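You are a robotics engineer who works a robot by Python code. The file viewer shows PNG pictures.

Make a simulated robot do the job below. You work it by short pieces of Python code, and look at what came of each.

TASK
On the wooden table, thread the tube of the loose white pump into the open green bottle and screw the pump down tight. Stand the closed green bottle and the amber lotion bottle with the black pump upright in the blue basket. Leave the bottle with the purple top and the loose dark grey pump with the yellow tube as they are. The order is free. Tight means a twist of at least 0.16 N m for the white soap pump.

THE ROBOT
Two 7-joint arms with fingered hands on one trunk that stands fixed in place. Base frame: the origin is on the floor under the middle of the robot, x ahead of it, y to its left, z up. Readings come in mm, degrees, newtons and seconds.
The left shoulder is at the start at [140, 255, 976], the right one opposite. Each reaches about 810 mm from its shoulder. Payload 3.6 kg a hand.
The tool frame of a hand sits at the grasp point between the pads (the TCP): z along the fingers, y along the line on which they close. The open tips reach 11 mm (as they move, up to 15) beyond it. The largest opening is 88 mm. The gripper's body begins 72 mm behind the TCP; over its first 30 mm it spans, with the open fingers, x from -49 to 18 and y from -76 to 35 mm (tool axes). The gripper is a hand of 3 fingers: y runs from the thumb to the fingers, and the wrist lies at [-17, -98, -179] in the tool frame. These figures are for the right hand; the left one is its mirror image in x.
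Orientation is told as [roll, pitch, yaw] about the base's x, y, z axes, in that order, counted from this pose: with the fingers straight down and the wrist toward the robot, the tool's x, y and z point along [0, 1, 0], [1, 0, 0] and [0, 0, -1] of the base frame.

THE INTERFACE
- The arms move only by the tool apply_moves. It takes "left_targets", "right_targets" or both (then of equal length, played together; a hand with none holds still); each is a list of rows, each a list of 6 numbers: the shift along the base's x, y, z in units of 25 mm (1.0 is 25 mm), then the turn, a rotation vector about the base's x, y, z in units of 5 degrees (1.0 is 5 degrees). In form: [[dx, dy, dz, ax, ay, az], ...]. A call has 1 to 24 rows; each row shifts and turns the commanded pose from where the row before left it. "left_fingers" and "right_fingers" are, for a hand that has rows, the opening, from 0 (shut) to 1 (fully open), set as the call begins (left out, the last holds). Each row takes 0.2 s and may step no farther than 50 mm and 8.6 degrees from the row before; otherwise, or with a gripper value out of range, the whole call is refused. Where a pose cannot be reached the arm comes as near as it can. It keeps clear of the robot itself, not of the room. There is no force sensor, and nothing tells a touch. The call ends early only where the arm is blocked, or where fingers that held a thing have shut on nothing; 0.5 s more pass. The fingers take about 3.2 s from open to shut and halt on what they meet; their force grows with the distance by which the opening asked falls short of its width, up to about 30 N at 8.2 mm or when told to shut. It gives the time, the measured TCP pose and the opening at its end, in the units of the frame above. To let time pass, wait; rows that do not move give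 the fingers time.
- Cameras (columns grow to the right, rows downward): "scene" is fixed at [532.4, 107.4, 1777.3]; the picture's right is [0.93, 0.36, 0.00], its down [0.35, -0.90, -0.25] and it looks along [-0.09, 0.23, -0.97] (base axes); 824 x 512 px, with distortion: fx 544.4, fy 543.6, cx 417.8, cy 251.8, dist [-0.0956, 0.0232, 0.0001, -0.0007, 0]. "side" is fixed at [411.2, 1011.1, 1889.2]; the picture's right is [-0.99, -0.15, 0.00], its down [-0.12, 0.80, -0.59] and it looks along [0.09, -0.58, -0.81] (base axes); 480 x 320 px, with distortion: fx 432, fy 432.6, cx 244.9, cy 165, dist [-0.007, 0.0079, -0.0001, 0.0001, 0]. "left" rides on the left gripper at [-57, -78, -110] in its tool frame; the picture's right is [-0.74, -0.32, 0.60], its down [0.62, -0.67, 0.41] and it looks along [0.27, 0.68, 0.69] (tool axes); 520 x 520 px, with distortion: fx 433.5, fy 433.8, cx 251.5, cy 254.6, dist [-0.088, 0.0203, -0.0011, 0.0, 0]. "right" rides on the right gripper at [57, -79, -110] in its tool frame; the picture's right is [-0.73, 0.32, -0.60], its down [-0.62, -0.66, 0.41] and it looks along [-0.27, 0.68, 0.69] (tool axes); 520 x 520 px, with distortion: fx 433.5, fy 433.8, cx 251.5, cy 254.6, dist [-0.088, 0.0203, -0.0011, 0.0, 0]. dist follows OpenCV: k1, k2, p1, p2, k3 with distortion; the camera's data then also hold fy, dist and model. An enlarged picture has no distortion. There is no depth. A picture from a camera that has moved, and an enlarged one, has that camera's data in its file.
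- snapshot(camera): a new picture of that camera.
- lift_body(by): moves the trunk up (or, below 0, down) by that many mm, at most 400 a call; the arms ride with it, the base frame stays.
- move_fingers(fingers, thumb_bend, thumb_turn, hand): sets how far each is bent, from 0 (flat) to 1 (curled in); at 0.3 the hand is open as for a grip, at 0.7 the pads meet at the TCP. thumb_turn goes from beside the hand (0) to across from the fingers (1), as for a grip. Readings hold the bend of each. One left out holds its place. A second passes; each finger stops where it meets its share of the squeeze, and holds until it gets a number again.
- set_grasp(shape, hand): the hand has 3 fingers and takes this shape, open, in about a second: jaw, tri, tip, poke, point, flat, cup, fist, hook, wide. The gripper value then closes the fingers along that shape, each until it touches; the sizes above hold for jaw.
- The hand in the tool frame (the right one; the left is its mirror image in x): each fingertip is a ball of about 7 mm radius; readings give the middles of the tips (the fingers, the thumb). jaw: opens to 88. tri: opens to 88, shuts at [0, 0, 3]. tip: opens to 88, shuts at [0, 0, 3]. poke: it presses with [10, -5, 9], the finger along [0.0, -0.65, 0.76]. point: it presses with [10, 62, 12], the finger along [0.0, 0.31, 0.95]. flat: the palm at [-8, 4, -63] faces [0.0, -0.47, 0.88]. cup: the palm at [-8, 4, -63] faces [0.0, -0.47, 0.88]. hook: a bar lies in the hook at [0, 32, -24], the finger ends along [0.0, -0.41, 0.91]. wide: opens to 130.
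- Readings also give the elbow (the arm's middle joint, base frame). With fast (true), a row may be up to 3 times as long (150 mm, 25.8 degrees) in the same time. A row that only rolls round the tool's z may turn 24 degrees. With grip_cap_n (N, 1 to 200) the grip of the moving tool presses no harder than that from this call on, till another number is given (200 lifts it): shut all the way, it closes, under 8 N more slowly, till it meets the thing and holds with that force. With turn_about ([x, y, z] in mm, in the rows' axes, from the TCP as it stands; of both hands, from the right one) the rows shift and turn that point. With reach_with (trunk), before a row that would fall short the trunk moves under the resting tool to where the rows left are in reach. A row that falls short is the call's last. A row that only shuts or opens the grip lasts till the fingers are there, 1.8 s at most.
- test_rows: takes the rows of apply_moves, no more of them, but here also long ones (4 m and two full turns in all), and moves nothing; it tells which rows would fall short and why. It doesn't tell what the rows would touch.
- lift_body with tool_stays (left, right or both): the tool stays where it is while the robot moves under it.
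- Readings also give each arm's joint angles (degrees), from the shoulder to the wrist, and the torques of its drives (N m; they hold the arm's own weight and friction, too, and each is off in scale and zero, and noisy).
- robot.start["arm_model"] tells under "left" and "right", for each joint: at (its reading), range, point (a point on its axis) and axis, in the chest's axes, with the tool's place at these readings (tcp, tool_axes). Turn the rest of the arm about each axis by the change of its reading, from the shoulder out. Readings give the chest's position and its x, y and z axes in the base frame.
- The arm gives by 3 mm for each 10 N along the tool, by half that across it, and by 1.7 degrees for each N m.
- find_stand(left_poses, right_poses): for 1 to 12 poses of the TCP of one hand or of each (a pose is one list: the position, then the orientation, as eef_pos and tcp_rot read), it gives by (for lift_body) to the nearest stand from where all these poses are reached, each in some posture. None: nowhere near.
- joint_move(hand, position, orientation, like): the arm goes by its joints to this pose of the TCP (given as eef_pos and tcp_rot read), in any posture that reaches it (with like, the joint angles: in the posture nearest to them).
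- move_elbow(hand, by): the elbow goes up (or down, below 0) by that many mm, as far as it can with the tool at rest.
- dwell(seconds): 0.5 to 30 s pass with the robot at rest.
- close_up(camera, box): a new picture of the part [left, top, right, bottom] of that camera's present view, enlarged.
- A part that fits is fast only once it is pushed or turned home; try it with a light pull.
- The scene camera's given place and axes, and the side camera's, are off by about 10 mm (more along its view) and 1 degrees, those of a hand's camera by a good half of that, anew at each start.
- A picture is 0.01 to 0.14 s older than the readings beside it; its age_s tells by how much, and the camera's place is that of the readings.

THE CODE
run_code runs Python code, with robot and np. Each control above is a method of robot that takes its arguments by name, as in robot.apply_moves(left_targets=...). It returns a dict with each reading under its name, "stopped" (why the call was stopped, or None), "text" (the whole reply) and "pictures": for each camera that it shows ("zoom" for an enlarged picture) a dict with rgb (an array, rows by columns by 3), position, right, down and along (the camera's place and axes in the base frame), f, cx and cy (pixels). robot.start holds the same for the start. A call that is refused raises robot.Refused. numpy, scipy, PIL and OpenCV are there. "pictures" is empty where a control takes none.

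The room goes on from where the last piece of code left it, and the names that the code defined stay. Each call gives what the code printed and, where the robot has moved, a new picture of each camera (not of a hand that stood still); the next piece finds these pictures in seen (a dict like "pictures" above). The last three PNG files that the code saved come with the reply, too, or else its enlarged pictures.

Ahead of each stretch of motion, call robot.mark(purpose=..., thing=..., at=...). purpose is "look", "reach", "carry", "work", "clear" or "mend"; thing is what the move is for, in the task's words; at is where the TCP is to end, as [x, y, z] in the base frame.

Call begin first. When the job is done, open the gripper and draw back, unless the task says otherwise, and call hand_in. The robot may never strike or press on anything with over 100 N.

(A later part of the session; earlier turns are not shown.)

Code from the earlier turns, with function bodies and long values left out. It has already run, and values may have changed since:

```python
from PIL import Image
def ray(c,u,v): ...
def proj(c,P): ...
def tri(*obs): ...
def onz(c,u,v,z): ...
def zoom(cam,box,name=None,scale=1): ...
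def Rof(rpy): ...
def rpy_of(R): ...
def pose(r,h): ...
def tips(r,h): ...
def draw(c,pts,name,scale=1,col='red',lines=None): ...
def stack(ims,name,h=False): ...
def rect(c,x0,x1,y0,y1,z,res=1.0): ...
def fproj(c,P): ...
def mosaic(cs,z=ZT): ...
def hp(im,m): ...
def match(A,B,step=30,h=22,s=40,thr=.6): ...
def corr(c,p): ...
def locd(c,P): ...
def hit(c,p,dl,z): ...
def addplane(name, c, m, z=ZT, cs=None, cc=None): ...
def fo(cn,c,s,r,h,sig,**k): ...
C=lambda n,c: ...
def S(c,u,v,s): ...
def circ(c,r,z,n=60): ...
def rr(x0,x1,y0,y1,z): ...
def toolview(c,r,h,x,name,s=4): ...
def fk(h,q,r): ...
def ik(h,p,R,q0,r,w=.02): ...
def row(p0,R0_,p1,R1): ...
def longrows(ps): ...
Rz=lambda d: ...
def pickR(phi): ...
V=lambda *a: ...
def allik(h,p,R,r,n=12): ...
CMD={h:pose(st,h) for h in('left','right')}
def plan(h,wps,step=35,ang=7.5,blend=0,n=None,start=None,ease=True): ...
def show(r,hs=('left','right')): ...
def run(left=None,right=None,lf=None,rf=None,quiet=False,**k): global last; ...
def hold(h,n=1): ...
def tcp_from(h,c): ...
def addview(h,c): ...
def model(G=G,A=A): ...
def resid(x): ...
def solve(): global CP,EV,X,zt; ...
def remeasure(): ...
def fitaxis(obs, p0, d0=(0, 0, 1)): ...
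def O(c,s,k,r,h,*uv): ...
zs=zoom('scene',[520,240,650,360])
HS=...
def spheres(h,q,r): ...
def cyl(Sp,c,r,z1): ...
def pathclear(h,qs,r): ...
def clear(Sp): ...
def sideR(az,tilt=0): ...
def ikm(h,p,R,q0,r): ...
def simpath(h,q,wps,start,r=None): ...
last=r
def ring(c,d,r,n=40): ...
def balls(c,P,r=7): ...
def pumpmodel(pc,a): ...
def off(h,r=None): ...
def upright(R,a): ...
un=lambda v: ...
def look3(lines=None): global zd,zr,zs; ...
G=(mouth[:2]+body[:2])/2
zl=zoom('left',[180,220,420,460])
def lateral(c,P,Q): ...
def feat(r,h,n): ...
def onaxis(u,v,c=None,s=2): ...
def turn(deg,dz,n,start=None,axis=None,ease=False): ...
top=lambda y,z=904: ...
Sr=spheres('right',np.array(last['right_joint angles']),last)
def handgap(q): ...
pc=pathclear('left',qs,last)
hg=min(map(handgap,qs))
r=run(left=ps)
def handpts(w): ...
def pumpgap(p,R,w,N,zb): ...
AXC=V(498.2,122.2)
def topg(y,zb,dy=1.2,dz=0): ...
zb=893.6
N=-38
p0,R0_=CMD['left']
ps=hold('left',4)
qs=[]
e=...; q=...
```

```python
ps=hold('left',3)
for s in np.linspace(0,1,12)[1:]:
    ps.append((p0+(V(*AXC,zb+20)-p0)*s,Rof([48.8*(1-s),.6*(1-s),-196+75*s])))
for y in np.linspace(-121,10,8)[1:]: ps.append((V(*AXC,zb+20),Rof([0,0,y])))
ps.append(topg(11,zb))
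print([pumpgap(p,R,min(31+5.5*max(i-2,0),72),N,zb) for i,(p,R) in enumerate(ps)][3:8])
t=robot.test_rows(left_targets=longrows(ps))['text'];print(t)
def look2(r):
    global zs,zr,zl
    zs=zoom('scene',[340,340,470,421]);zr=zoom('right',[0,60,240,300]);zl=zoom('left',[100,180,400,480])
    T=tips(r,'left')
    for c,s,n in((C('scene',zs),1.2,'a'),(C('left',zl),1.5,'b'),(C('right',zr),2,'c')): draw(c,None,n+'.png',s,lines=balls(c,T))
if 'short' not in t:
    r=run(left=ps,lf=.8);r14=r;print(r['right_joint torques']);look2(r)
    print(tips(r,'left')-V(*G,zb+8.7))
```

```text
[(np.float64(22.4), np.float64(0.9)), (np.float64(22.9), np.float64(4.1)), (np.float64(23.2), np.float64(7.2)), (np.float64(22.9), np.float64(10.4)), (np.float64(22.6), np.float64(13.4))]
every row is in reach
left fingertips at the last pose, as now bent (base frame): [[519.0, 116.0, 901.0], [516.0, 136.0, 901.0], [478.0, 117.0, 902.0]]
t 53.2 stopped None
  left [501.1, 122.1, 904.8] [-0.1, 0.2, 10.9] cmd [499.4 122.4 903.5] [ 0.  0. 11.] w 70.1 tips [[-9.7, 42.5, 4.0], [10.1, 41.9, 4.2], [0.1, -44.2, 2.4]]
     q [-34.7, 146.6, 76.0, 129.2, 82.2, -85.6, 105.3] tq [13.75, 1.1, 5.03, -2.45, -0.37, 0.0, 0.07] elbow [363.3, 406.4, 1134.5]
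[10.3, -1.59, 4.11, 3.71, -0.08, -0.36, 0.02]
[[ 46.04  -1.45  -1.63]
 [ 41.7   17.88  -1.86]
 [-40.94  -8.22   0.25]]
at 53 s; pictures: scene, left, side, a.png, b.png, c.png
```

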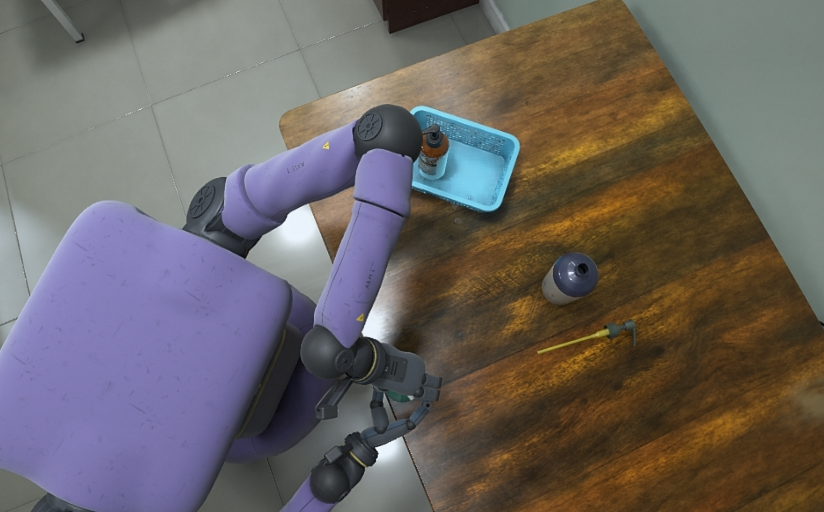

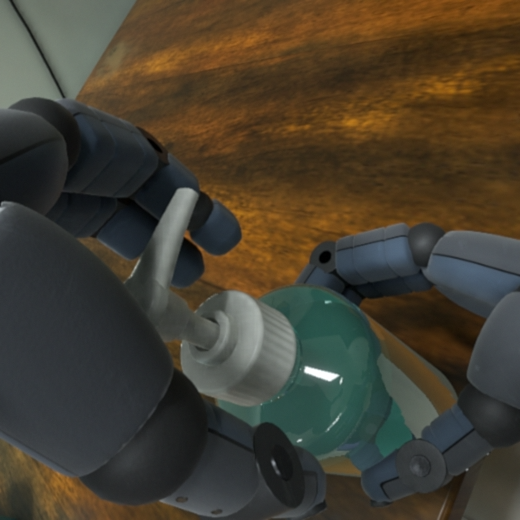

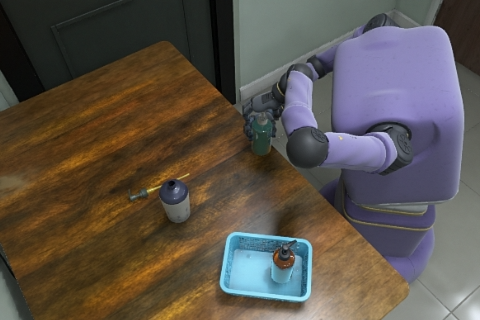

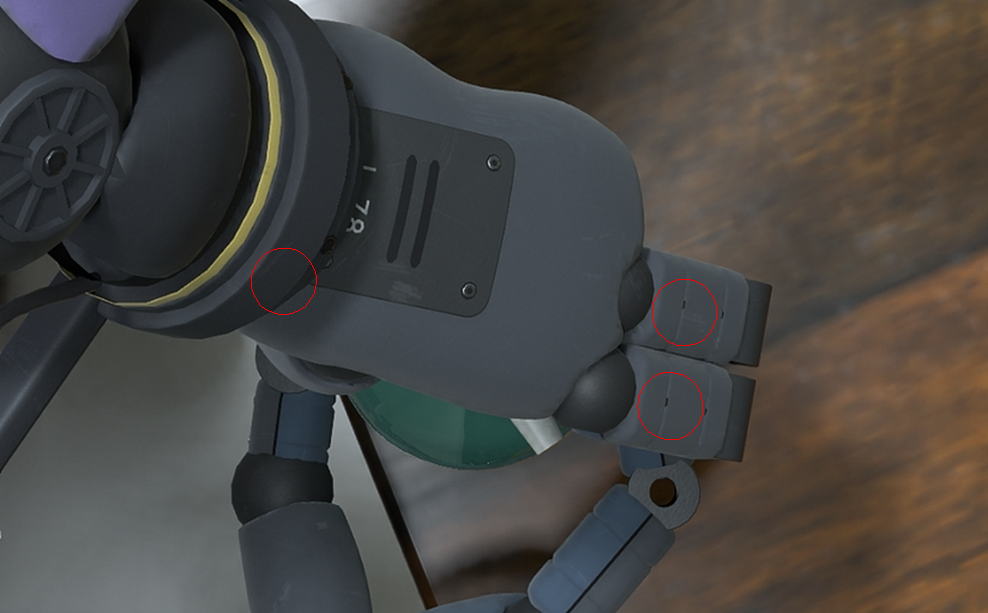

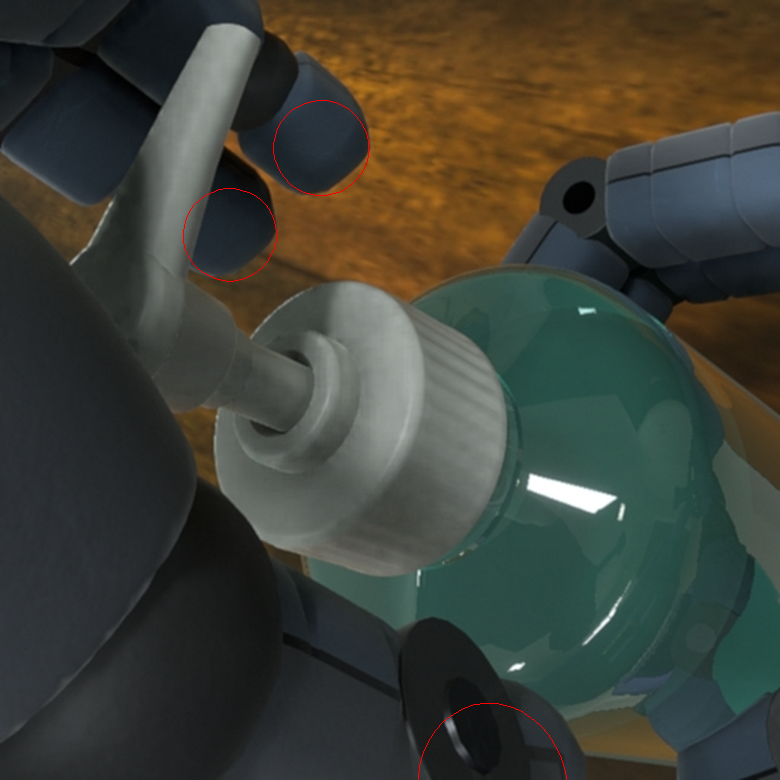

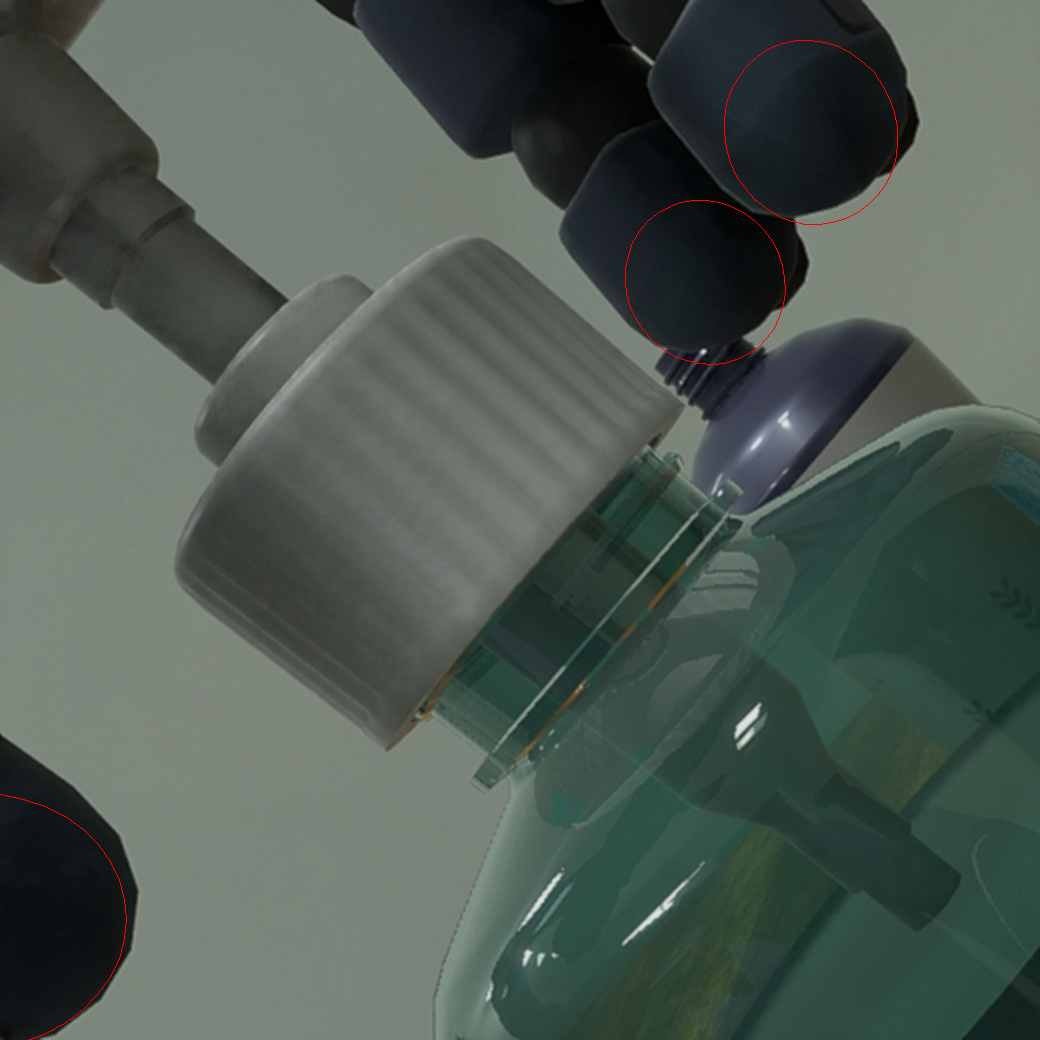

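```python
s_=C('scene',zs);ds=[]
for n,(u,v) in (('s1',(468,290)),('s2',(493,162))):
    P=feat(r14,'left',n);ds.append(onz(*S(s_,u,v,1.2),P[2])-P)
true=pose(r14,'left')[0]+np.mean(ds,0);o_=(true-CMD['left'][0])[:2];print(true,o_)
G=V(498.4,121.8);AXC=G-np.clip(o_,-1.5,1.5)*.8;print(AXC)
g=topg(11,zb,dy=1.0,dz=-1.5)
r=run(left=[CMD['left']]+[g]*8,lf=0,grip_cap_n=14);print(r['right_joint torques'])
za=zoom('right',[0,60,240,300])
assert 22<r['left_width']<33
r=run(left=turn(-131,-1.5,8,ease=True));r15=r;print(r['right_joint torques']);look2(r)
stack([Image.fromarray(za['rgb']),Image.open('b.png')],'b.png',True)
```

```text
[499.65 120.41 904.8 ] [ 0.27 -2.02]
[498.18 123.  ]
t 55.2 stopped None
  left [500.0, 122.8, 902.7] [0.0, 0.1, 10.8] cmd [499.2 123.2 902. ] [ 0.  0. 11.] w 22.1 tips [[-10.4, 15.2, 3.8], [10.4, 14.4, 3.6], [0.1, -26.2, 2.3]]
     q [-34.7, 146.4, 75.6, 129.3, 81.9, -85.4, 105.3] tq [12.85, 1.32, 5.14, -2.02, 0.05, 0.11, -0.06] elbow [363.3, 403.4, 1135.9]
[9.62, -0.77, 4.31, 3.44, -0.11, -0.5, 0.04]
t 57.4 stopped None
  left [498.6, 122.0, 901.8] [0.0, -0.1, -120.1] cmd [497.7 122.1 900.5] [   0.    0. -120.] w 20.1 tips [[-10.4, 15.2, 3.8], [10.4, 14.4, 3.6], [-1.5, -22.2, 2.3]]
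     q [-54.5, 140.5, 86.5, 99.1, 136.6, -76.9, -62.7] tq [16.62, 0.87, 5.67, -1.32, -0.02, 0.08, 0.02] elbow [389.7, 429.9, 1052.8]
[9.98, -1.47, 3.55, 3.95, 0.04, -0.64, -0.03]
at 57 s; pictures: scene, left, side, a.png, c.png, b.png
```

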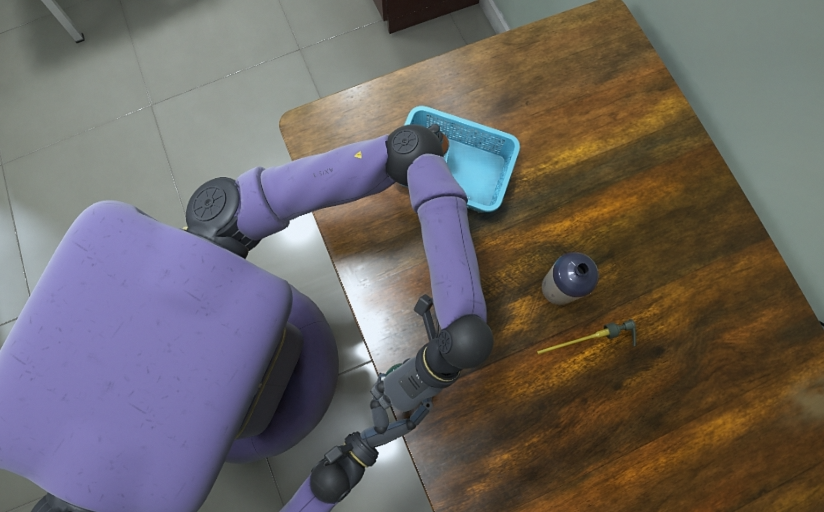

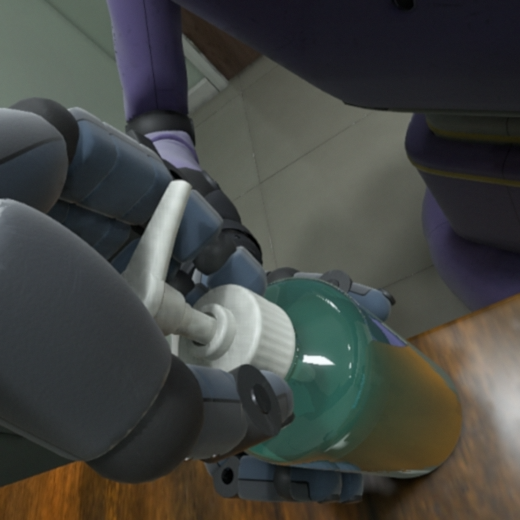

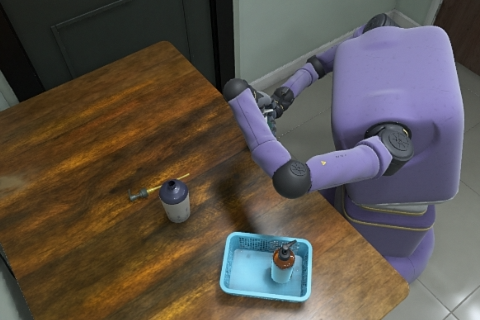

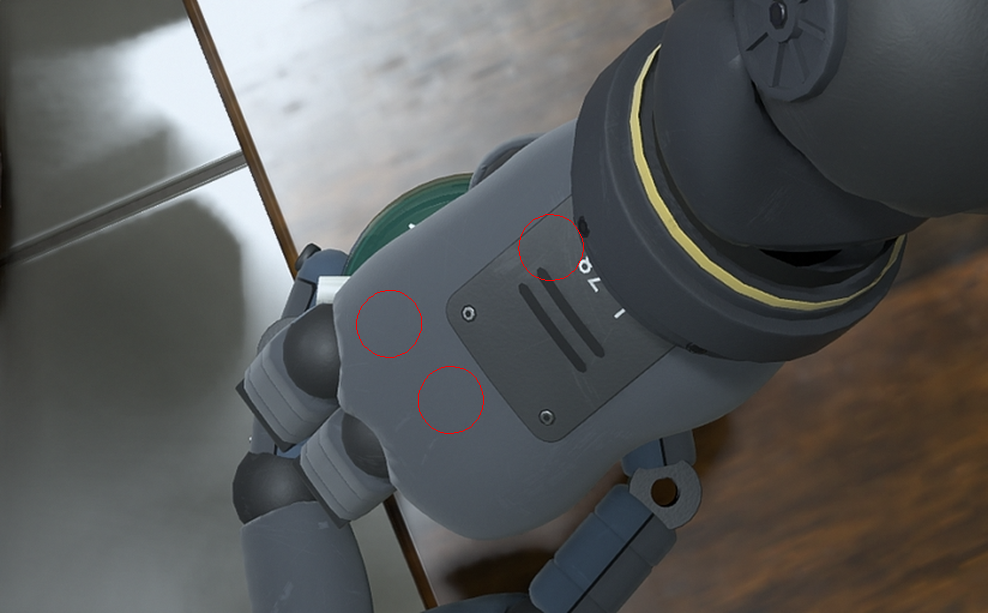

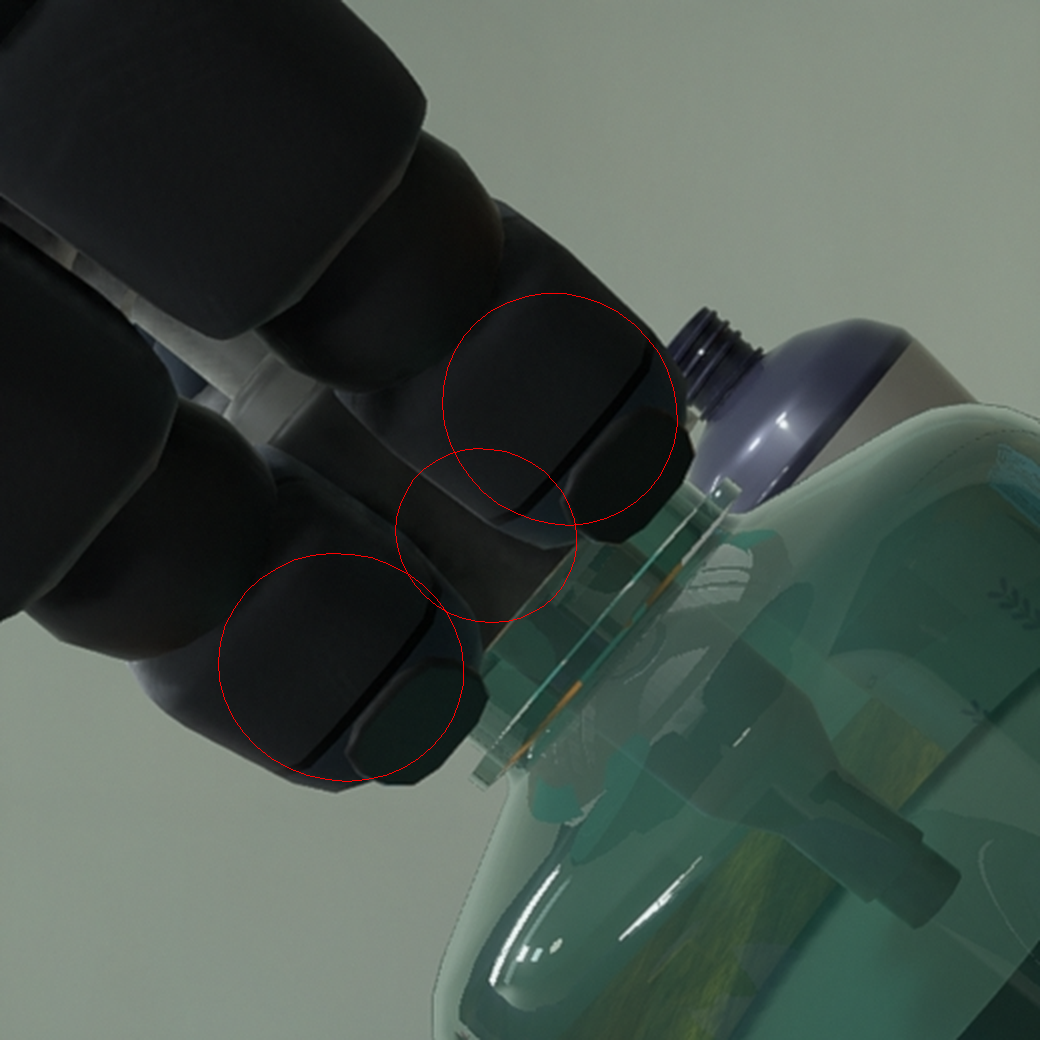

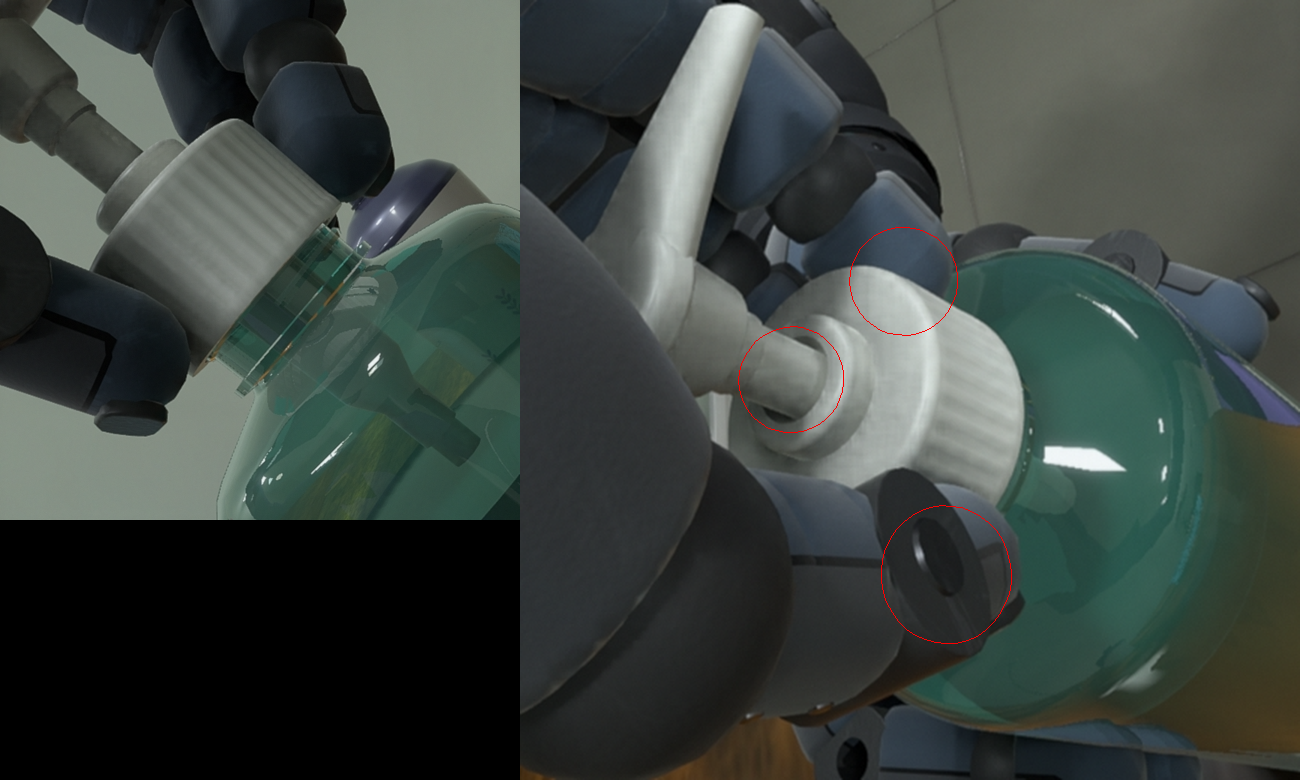

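```python
def nozz(u,v,zb,s=1.2):
    P=onz(*S(C('scene',zs),u,v,s),zb+45)[:2]-G;return np.degrees(np.arctan2(P[1],P[0])),np.linalg.norm(P)
zb=892.4;N,rad=nozz(318,290,zb);print(N,rad)
ds=[]
for n,(u,v) in (('s1',(468,313)),('s2',(547,417))):
    P=feat(r15,'left',n);ds.append(onz(*S(C('scene',zs),u,v,1.2),P[2])-P)
true=pose(r15,'left')[0]+np.mean(ds,0);print(true,true-CMD['left'][0])
def cury(): return rpy_of(CMD['left'][1])[2]
def back(y1,zb,n,wait,dyf=lambda y:1.0,dzf=lambda y:0):
    y0=cury();w=np.ones(n);w[0]=w[-1]=.55
    return hold('left',wait)+[topg(y,zb,dy=dyf(y),dz=-1.5+dzf(y)) for y in y0+(y1-y0)*np.cumsum(w)/w.sum()]
y1=N+141
ps=back(y1,zb,6,3);print(y1,[pumpgap(p,R,50,N,zb) for p,R in ps[4:]],pumpgap(*ps[-1],31,N,zb))
r=run(left=ps,lf=.56)
za=zoom('right',[0,60,240,300])
r=run(left=hold('left',1),lf=0);print(r['right_joint torques'])
if r['left_width']>27: r=run(left=hold('left',2))
zb_=zoom('left',[100,180,400,480])
ps=turn(-134-cury(),-1.1,7,ease=True)
assert 'short' not in robot.test_rows(left_targets=longrows(ps))['text']
r=run(left=ps);r16=r;print(r['right_joint torques']);look2(r)
stack([Image.fromarray(za['rgb']),Image.fromarray(zb_['rgb']),Image.fromarray(zl['rgb'])],'b.png',True)
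```

```text
-166.70686006611888 31.579778288333568
[496.88 122.18 901.8 ] [-0.8   0.05  1.3 ]
-25.706860066118878 [(np.float64(15.0), np.float64(8.5)), (np.float64(15.8), np.float64(8.5)), (np.float64(15.8), np.float64(8.5)), (np.float64(15.8), np.float64(8.5)), (np.float64(12.5), np.float64(8.5)), (np.float64(8.3), np.float64(8.5))] (np.float64(6.9), np.float64(-1.0))
t 60.6 stopped None
  left [499.2, 122.6, 901.5] [-0.1, -0.3, -25.8] cmd [499.1 122.6 900.8] [  0.    0.  -25.7] w 48.0 tips [[-10.4, 32.4, 4.1], [10.1, 32.7, 4.1], [-0.1, -33.0, 2.6]]
     q [-22.0, 138.9, 58.4, 130.9, 85.3, -51.1, 66.4] tq [11.46, 4.58, 4.79, -2.42, -0.12, 0.1, 0.11] elbow [313.6, 441.2, 1156.9]
t 62.3 stopped None
  left [500.5, 121.8, 900.5] [0.0, -0.1, -25.7] cmd [499.1 122.6 900.8] [  0.    0.  -25.7] w 21.2 tips [[-10.7, 15.7, 3.7], [9.8, 15.5, 2.3], [0.0, -21.5, 2.1]]
     q [-22.1, 139.0, 58.4, 130.8, 85.4, -51.2, 66.4] tq [12.09, 2.28, 4.96, -2.72, -0.34, 0.28, 0.06] elbow [313.6, 441.2, 1156.9]
[10.53, -0.97, 3.94, 3.65, 0.0, -0.55, 0.0]
t 64.2 stopped None
  left [497.5, 121.5, 900.0] [0.2, -0.2, -134.3] cmd [497.5 122.3 899.7] [   0.    0. -134.] w 19.3 tips [[-11.0, 16.1, 4.1], [9.3, 16.5, 4.2], [0.4, -20.7, 3.4]]
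     q [-54.4, 144.9, 85.0, 93.9, 140.2, -84.6, -76.1] tq [17.69, 0.54, 6.6, -1.23, 0.24, 0.0, 0.04] elbow [402.8, 410.4, 1055.6]
[10.25, -1.78, 3.45, 3.7, 0.1, -0.68, -0.04]
at 64 s; pictures: scene, left, side, a.png, c.png, b.png
```

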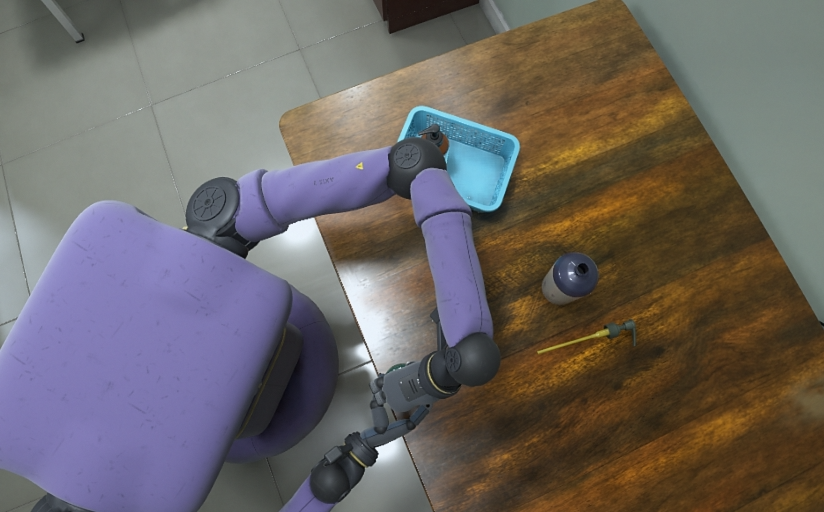

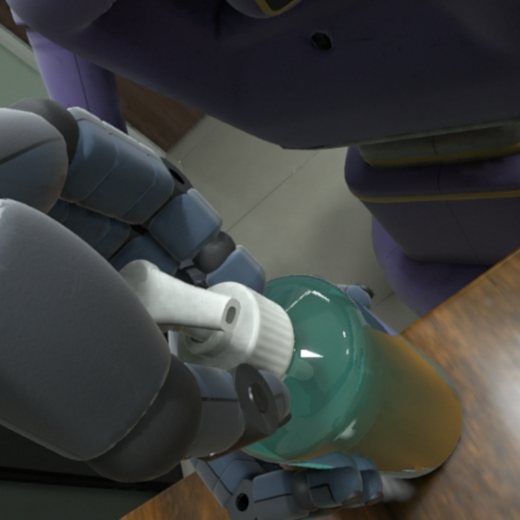

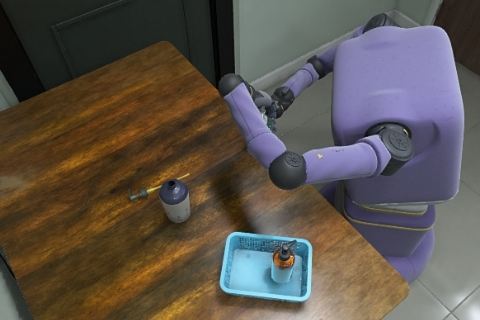

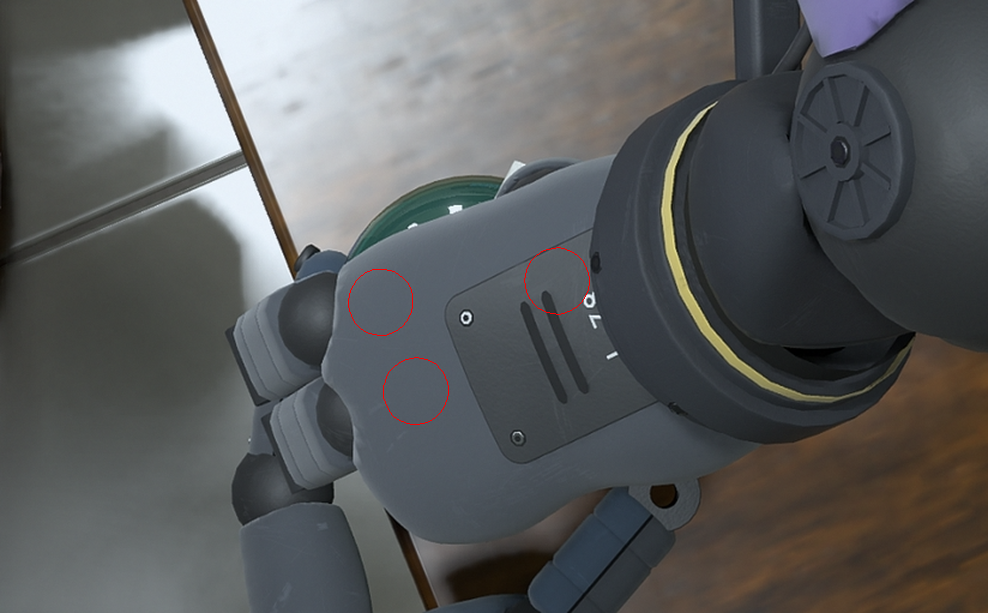

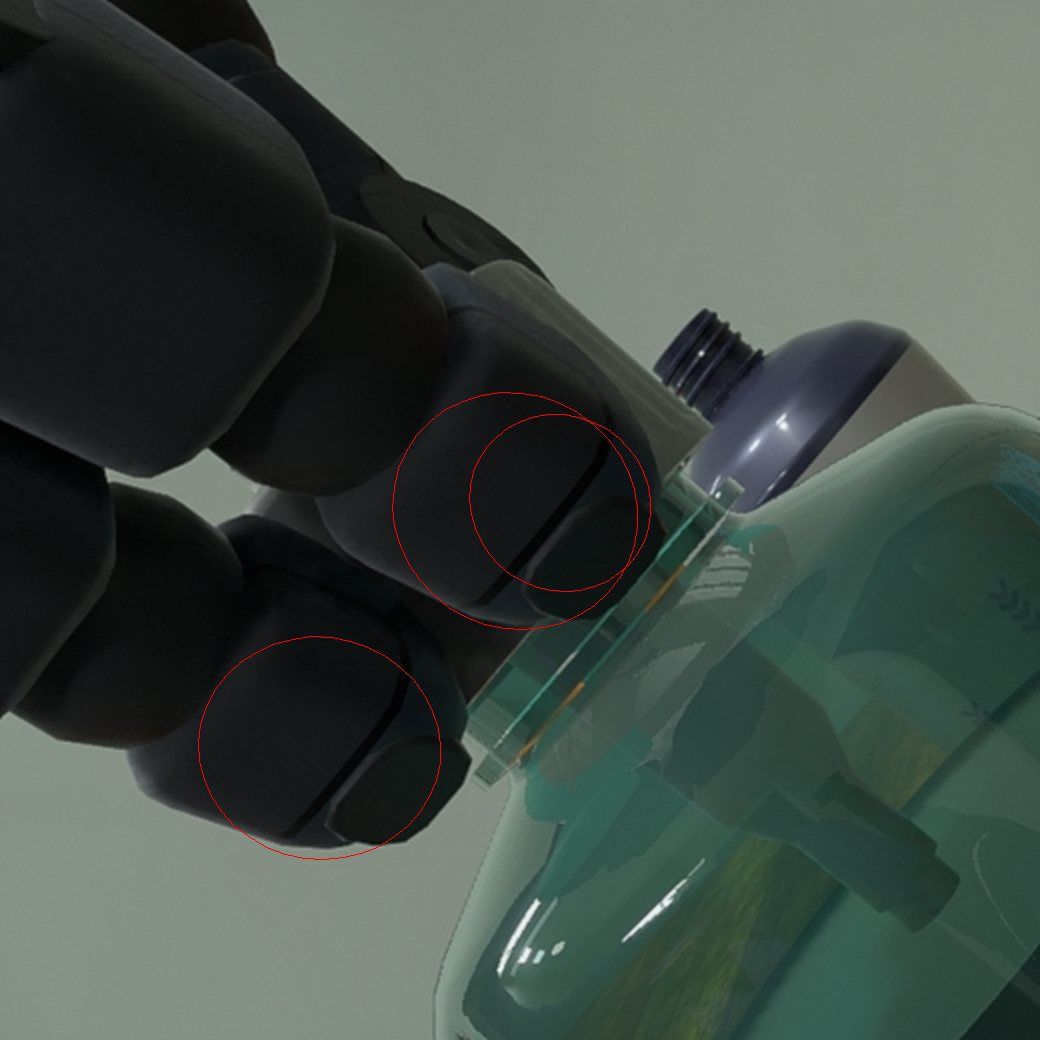

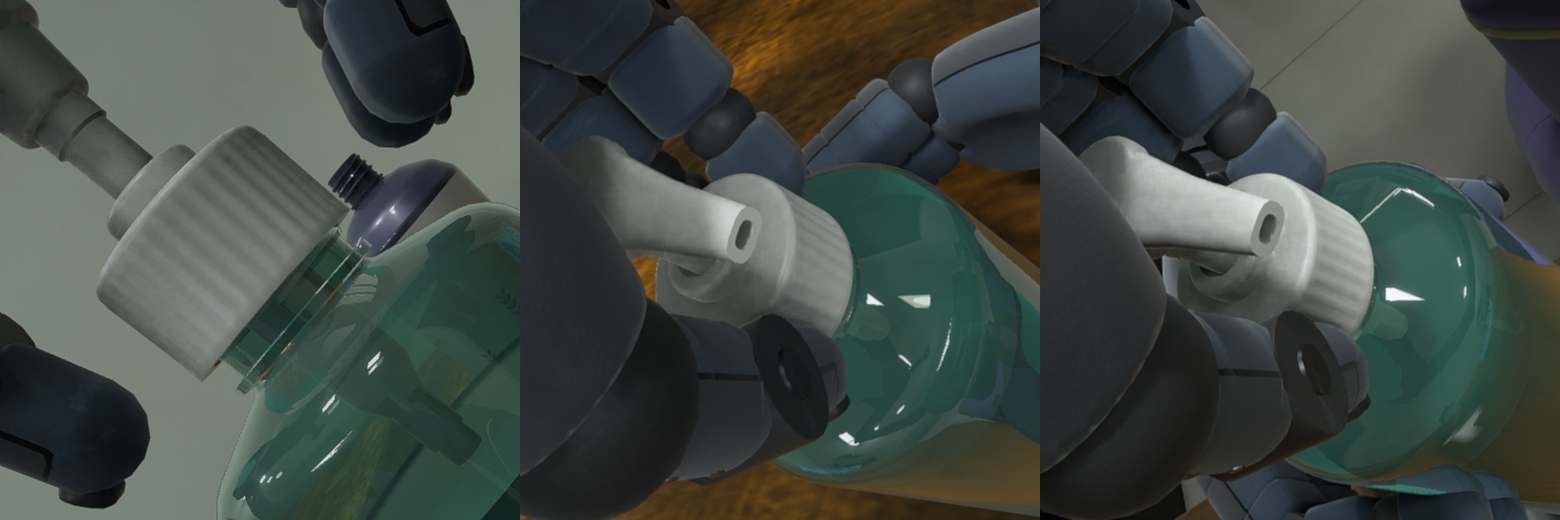

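```python
zb=onaxis(713,427)[1];N=-273;print(zb)
def bump(y): return np.clip(1.25-abs(((N-y+360)%360)-180)/80,0,1)
p0=CMD['left'];y0=cury()
ps=hold('left',3)+[topg(y0,zb,dy=1-7*s,dz=-1.5+12*s) for s in(.3,.7)]+back(10,zb,8,0,dyf=lambda y:1-7*bump(y),dzf=lambda y:12*bump(y))[1:]
gs=[pumpgap(p,R,min(28+5.3*max(i-1,0),63),N,zb) for i,(p,R) in enumerate(ps)];print(np.array(gs).T)
assert min(g[0] for g in gs)>4
r=run(left=ps,lf=.72)
za=zoom('right',[0,60,240,300]);zs=zoom('scene',[340,340,470,421])
r=run(left=hold('left',1),lf=0);print(r['right_joint torques'])
if r['left_width']>27: r=run(left=hold('left',2))
zb_=zoom('left',[100,180,400,480])
ps=turn(-134-cury(),-1.5,8,ease=True)
assert 'short' not in robot.test_rows(left_targets=longrows(ps))['text']
r=run(left=ps);r17=r;print(r['right_joint torques']);look2(r)
stack([Image.fromarray(za['rgb']),Image.fromarray(zb_['rgb']),Image.fromarray(zl['rgb'])],'b.png',True)
```

```text
891.2562343542966
[[ 7.5  7.5  7.9  8.3 10.3 13.1  9.   2.7  3.5 10.6 18.7 20.4 17.5 16.3]
 [-2.5 -2.5  0.2  2.8  6.6  6.4  7.8  9.5 11.  11.9 13.6 15.3 15.3 14.6]]
Traceback (most recent call last):
  File "code44", line 7, in <module>
    assert min(g[0] for g in gs)>4
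           ^^^^^^^^^^^^^^^^^^^^^^^
AssertionError
at 64 s; pictures: none, as the robot has not moved
```

```python
ps=hold('left',4)+[topg(y0,zb,dy=1-8*s,dz=-1.5+15*s) for s in(.25,.5,.75)]+back(10,zb,8,0,dyf=lambda y:1-8*bump(y),dzf=lambda y:15*bump(y))[1:]
gs=[pumpgap(p,R,min(28+5.3*max(i-1,0),63),N,zb) for i,(p,R) in enumerate(ps)];print(np.array(gs).T)
assert min(g[0] for g in gs)>5
r=run(left=ps,lf=.72)
za=zoom('right',[0,60,240,300]);zs=zoom('scene',[340,340,470,421])
r=run(left=hold('left',1),lf=0);print(r['right_joint torques'])
if r['left_width']>27: r=run(left=hold('left',2))
zb_=zoom('left',[100,180,400,480])
ps=turn(-134-cury(),-1.5,8,ease=True)
assert 'short' not in robot.test_rows(left_targets=longrows(ps))['text']
r=run(left=ps);r17=r;print(r['right_joint torques']);look2(r)
stack([Image.fromarray(za['rgb']),Image.fromarray(zb_['rgb']),Image.fromarray(zl['rgb'])],'b.png',True)
```

```text
[[ 7.5  7.5  7.9  8.3  8.8 10.8 13.  15.3 11.2  4.5  4.8 11.6 19.4 21.1 17.7 16.3]
 [-2.5 -2.5  0.2  2.8  5.4  9.2  9.8 10.4 11.  10.2 10.2 11.1 13.  15.  15.4 14.6]]
Traceback (most recent call last):
  File "code45", line 4, in <module>
    assert min(g[0] for g in gs)>5
           ^^^^^^^^^^^^^^^^^^^^^^^
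AssertionError
at 64 s; pictures: none, as the robot has not moved
```

```python
gs=[pumpgap(p,R,min(28+5.3*max(i-1,0),71),N,zb) for i,(p,R) in enumerate(ps)];print(np.array(gs).T)
assert min(g[0] for g in gs)>5
r=run(left=ps,lf=.81)
za=zoom('right',[0,60,240,300]);zs=zoom('scene',[340,340,470,421])
r=run(left=hold('left',1),lf=0);print(r['right_joint torques'])
if r['left_width']>27: r=run(left=hold('left',2))
zb_=zoom('left',[100,180,400,480])
ps=turn(-134-cury(),-1.5,8,ease=True)
assert 'short' not in robot.test_rows(left_targets=longrows(ps))['text']
r=run(left=ps);r17=r;print(r['right_joint torques']);look2(r)
stack([Image.fromarray(za['rgb']),Image.fromarray(zb_['rgb']),Image.fromarray(zl['rgb'])],'b.png',True)
```

```text
[[ 7.5  7.5  7.9  8.3  8.8 10.8 13.  15.3 11.5  5.9  6.3 12.7 20.4 21.5 18.  16.7]
 [-2.5 -2.5  0.2  2.8  5.4  9.2  9.8 10.4 12.  13.7 14.  14.9 16.9 18.9 17.9 16.8]]
Traceback (most recent call last):
  File "code46", line 4, in <module>
    r=run(left=ps,lf=.81)
  File "code10", line 30, in run
    r=robot.apply_moves(**a)
Refused: row 8 steps farther than a row can; nothing moved
at 64 s; pictures: scene, side
```

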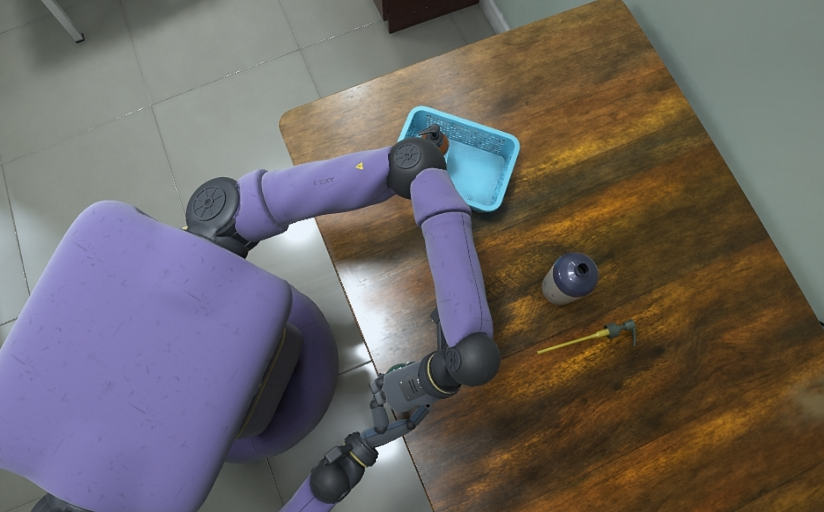

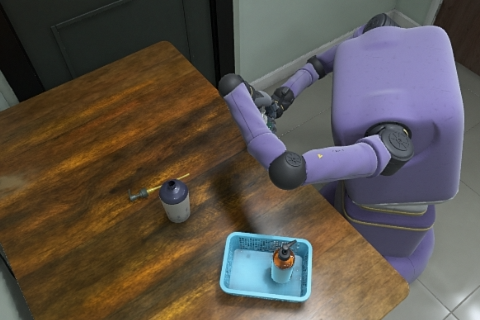

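```python
def back2(y1,zb,N,wait,shift,lift):
    y0=cury();pa=CMD['left'][0];pe=topg(y1,zb,dy=1,dz=-1.5)[0]
    pm=V(*AXC,pe[2]+lift)+shift*V(np.cos(np.radians(N)),np.sin(np.radians(N)),0)
    ps=hold('left',wait)+[(pa+(pm-pa)*s,Rof([0,0,y0+d])) for s,d in((.3,0),(.7,2),(1,10))]
    n=int(np.ceil((y1-12-y0-10)/21))
    ps+=[(pm,Rof([0,0,y])) for y in np.linspace(y0+10,y1-12,n+1)[1:]]
    return ps+[((pm+pe)/2,Rof([0,0,y1-4])),(pe,Rof([0,0,y1]))]
ps=back2(10,zb,N,4,7,15)
gs=[pumpgap(p,R,min(28+5.3*max(i-1,0),71),N,zb) for i,(p,R) in enumerate(ps)];print(np.array(gs).T)
assert min(g[0] for g in gs)>5
r=run(left=ps,lf=.81)
za=zoom('right',[0,60,240,300]);zs=zoom('scene',[340,340,470,421])
r=run(left=hold('left',1),lf=0);print(r['right_joint torques'])
if r['left_width']>27: r=run(left=hold('left',2))
zb_=zoom('left',[100,180,400,480])
ps=turn(-134-cury(),-1.5,8,ease=True)
assert 'short' not in robot.test_rows(left_targets=longrows(ps))['text']
r=run(left=ps);r17=r;print(r['right_joint torques']);look2(r)
stack([Image.fromarray(za['rgb']),Image.fromarray(zb_['rgb']),Image.fromarray(zl['rgb'])],'b.png',True)
```

```text
[[ 7.5  7.5  7.9  8.3  8.8  9.8 10.4  9.3  4.7  5.6 10.9 18.5 24.2 22.5 19.7 16.7]
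 [-2.5 -2.5  0.2  2.8  5.4  8.9  8.5  8.7 11.  13.5 14.2 15.4 17.5 19.8 18.1 16.8]]
Traceback (most recent call last):
  File "code47", line 11, in <module>
    assert min(g[0] for g in gs)>5
           ^^^^^^^^^^^^^^^^^^^^^^^
AssertionError
at 64 s; pictures: none, as the robot has not moved
```

```python
ps=back2(10,zb,N,5,8,15)
gs=[pumpgap(p,R,min(28+5.3*max(i-1,0),71),N,zb) for i,(p,R) in enumerate(ps)];print(np.array(gs).T)
assert min(g[0] for g in gs)>5
r=run(left=ps,lf=.81)
za=zoom('right',[0,60,240,300]);zs=zoom('scene',[340,340,470,421])
r=run(left=hold('left',1),lf=0);print(r['right_joint torques'])
if r['left_width']>27: r=run(left=hold('left',2))
zb_=zoom('left',[100,180,400,480])
ps=turn(-134-cury(),-1.5,8,ease=True)
assert 'short' not in robot.test_rows(left_targets=longrows(ps))['text']
r=run(left=ps);r17=r;print(r['right_joint torques']);look2(r)
stack([Image.fromarray(za['rgb']),Image.fromarray(zb_['rgb']),Image.fromarray(zl['rgb'])],'b.png',True)
```

```text
[[ 7.5  7.5  7.9  8.3  8.8  9.2 10.4 11.2 10.7  6.6  6.6 11.5 18.6 24.3 22.7 19.7 16.7]
 [-2.5 -2.5  0.2  2.8  5.4  8.1 11.2 10.5 10.4 12.5 12.8 13.2 14.7 17.1 19.8 18.1 16.8]]
t 68.9 stopped None
  left [499.5, 122.7, 901.0] [-0.1, -0.1, 10.0] cmd [499.2 123.2 899.7] [ 0.  0. 10.] w 70.6 tips [[-10.0, 42.9, 3.6], [10.4, 42.8, 3.4], [-0.4, -44.0, 2.0]]
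     q [-33.1, 146.6, 73.4, 130.0, 81.7, -83.1, 105.3] tq [12.52, 0.7, 5.17, -1.34, -0.35, -0.02, 0.03] elbow [362.7, 402.9, 1140.5]
t 71.4 stopped None
  left [499.1, 122.8, 900.7] [0.0, 0.0, 9.8] cmd [499.2 123.2 899.7] [ 0.  0. 10.] w 23.0 tips [[-10.3, 16.6, 2.7], [10.1, 16.5, 2.7], [0.6, -21.9, 2.1]]
     q [-33.0, 146.6, 73.3, 130.1, 81.7, -82.9, 105.2] tq [12.62, 1.46, 5.17, -2.32, -0.53, -0.04, 0.09] elbow [359.8, 403.0, 1143.0]
[10.38, -1.29, 4.11, 3.57, -0.02, -0.57, 0.02]
t 73.5 stopped None
  left [499.9, 121.9, 897.5] [-0.1, -0.2, -134.0] cmd [497.5 122.3 898.2] [   0.    0. -134.] w 21.9 tips [[-10.3, 16.6, 2.7], [10.1, 16.5, 2.7], [0.6, -21.9, 2.1]]
     q [-56.6, 144.8, 88.0, 93.9, 138.5, -85.7, -74.3] tq [17.96, 0.62, 7.61, -1.57, 0.44, 0.07, 0.07] elbow [401.1, 410.3, 1046.5]
[10.16, -1.16, 3.41, 3.87, 0.08, -0.54, -0.05]
at 74 s; pictures: scene, side, a.png, c.png, b.png
```

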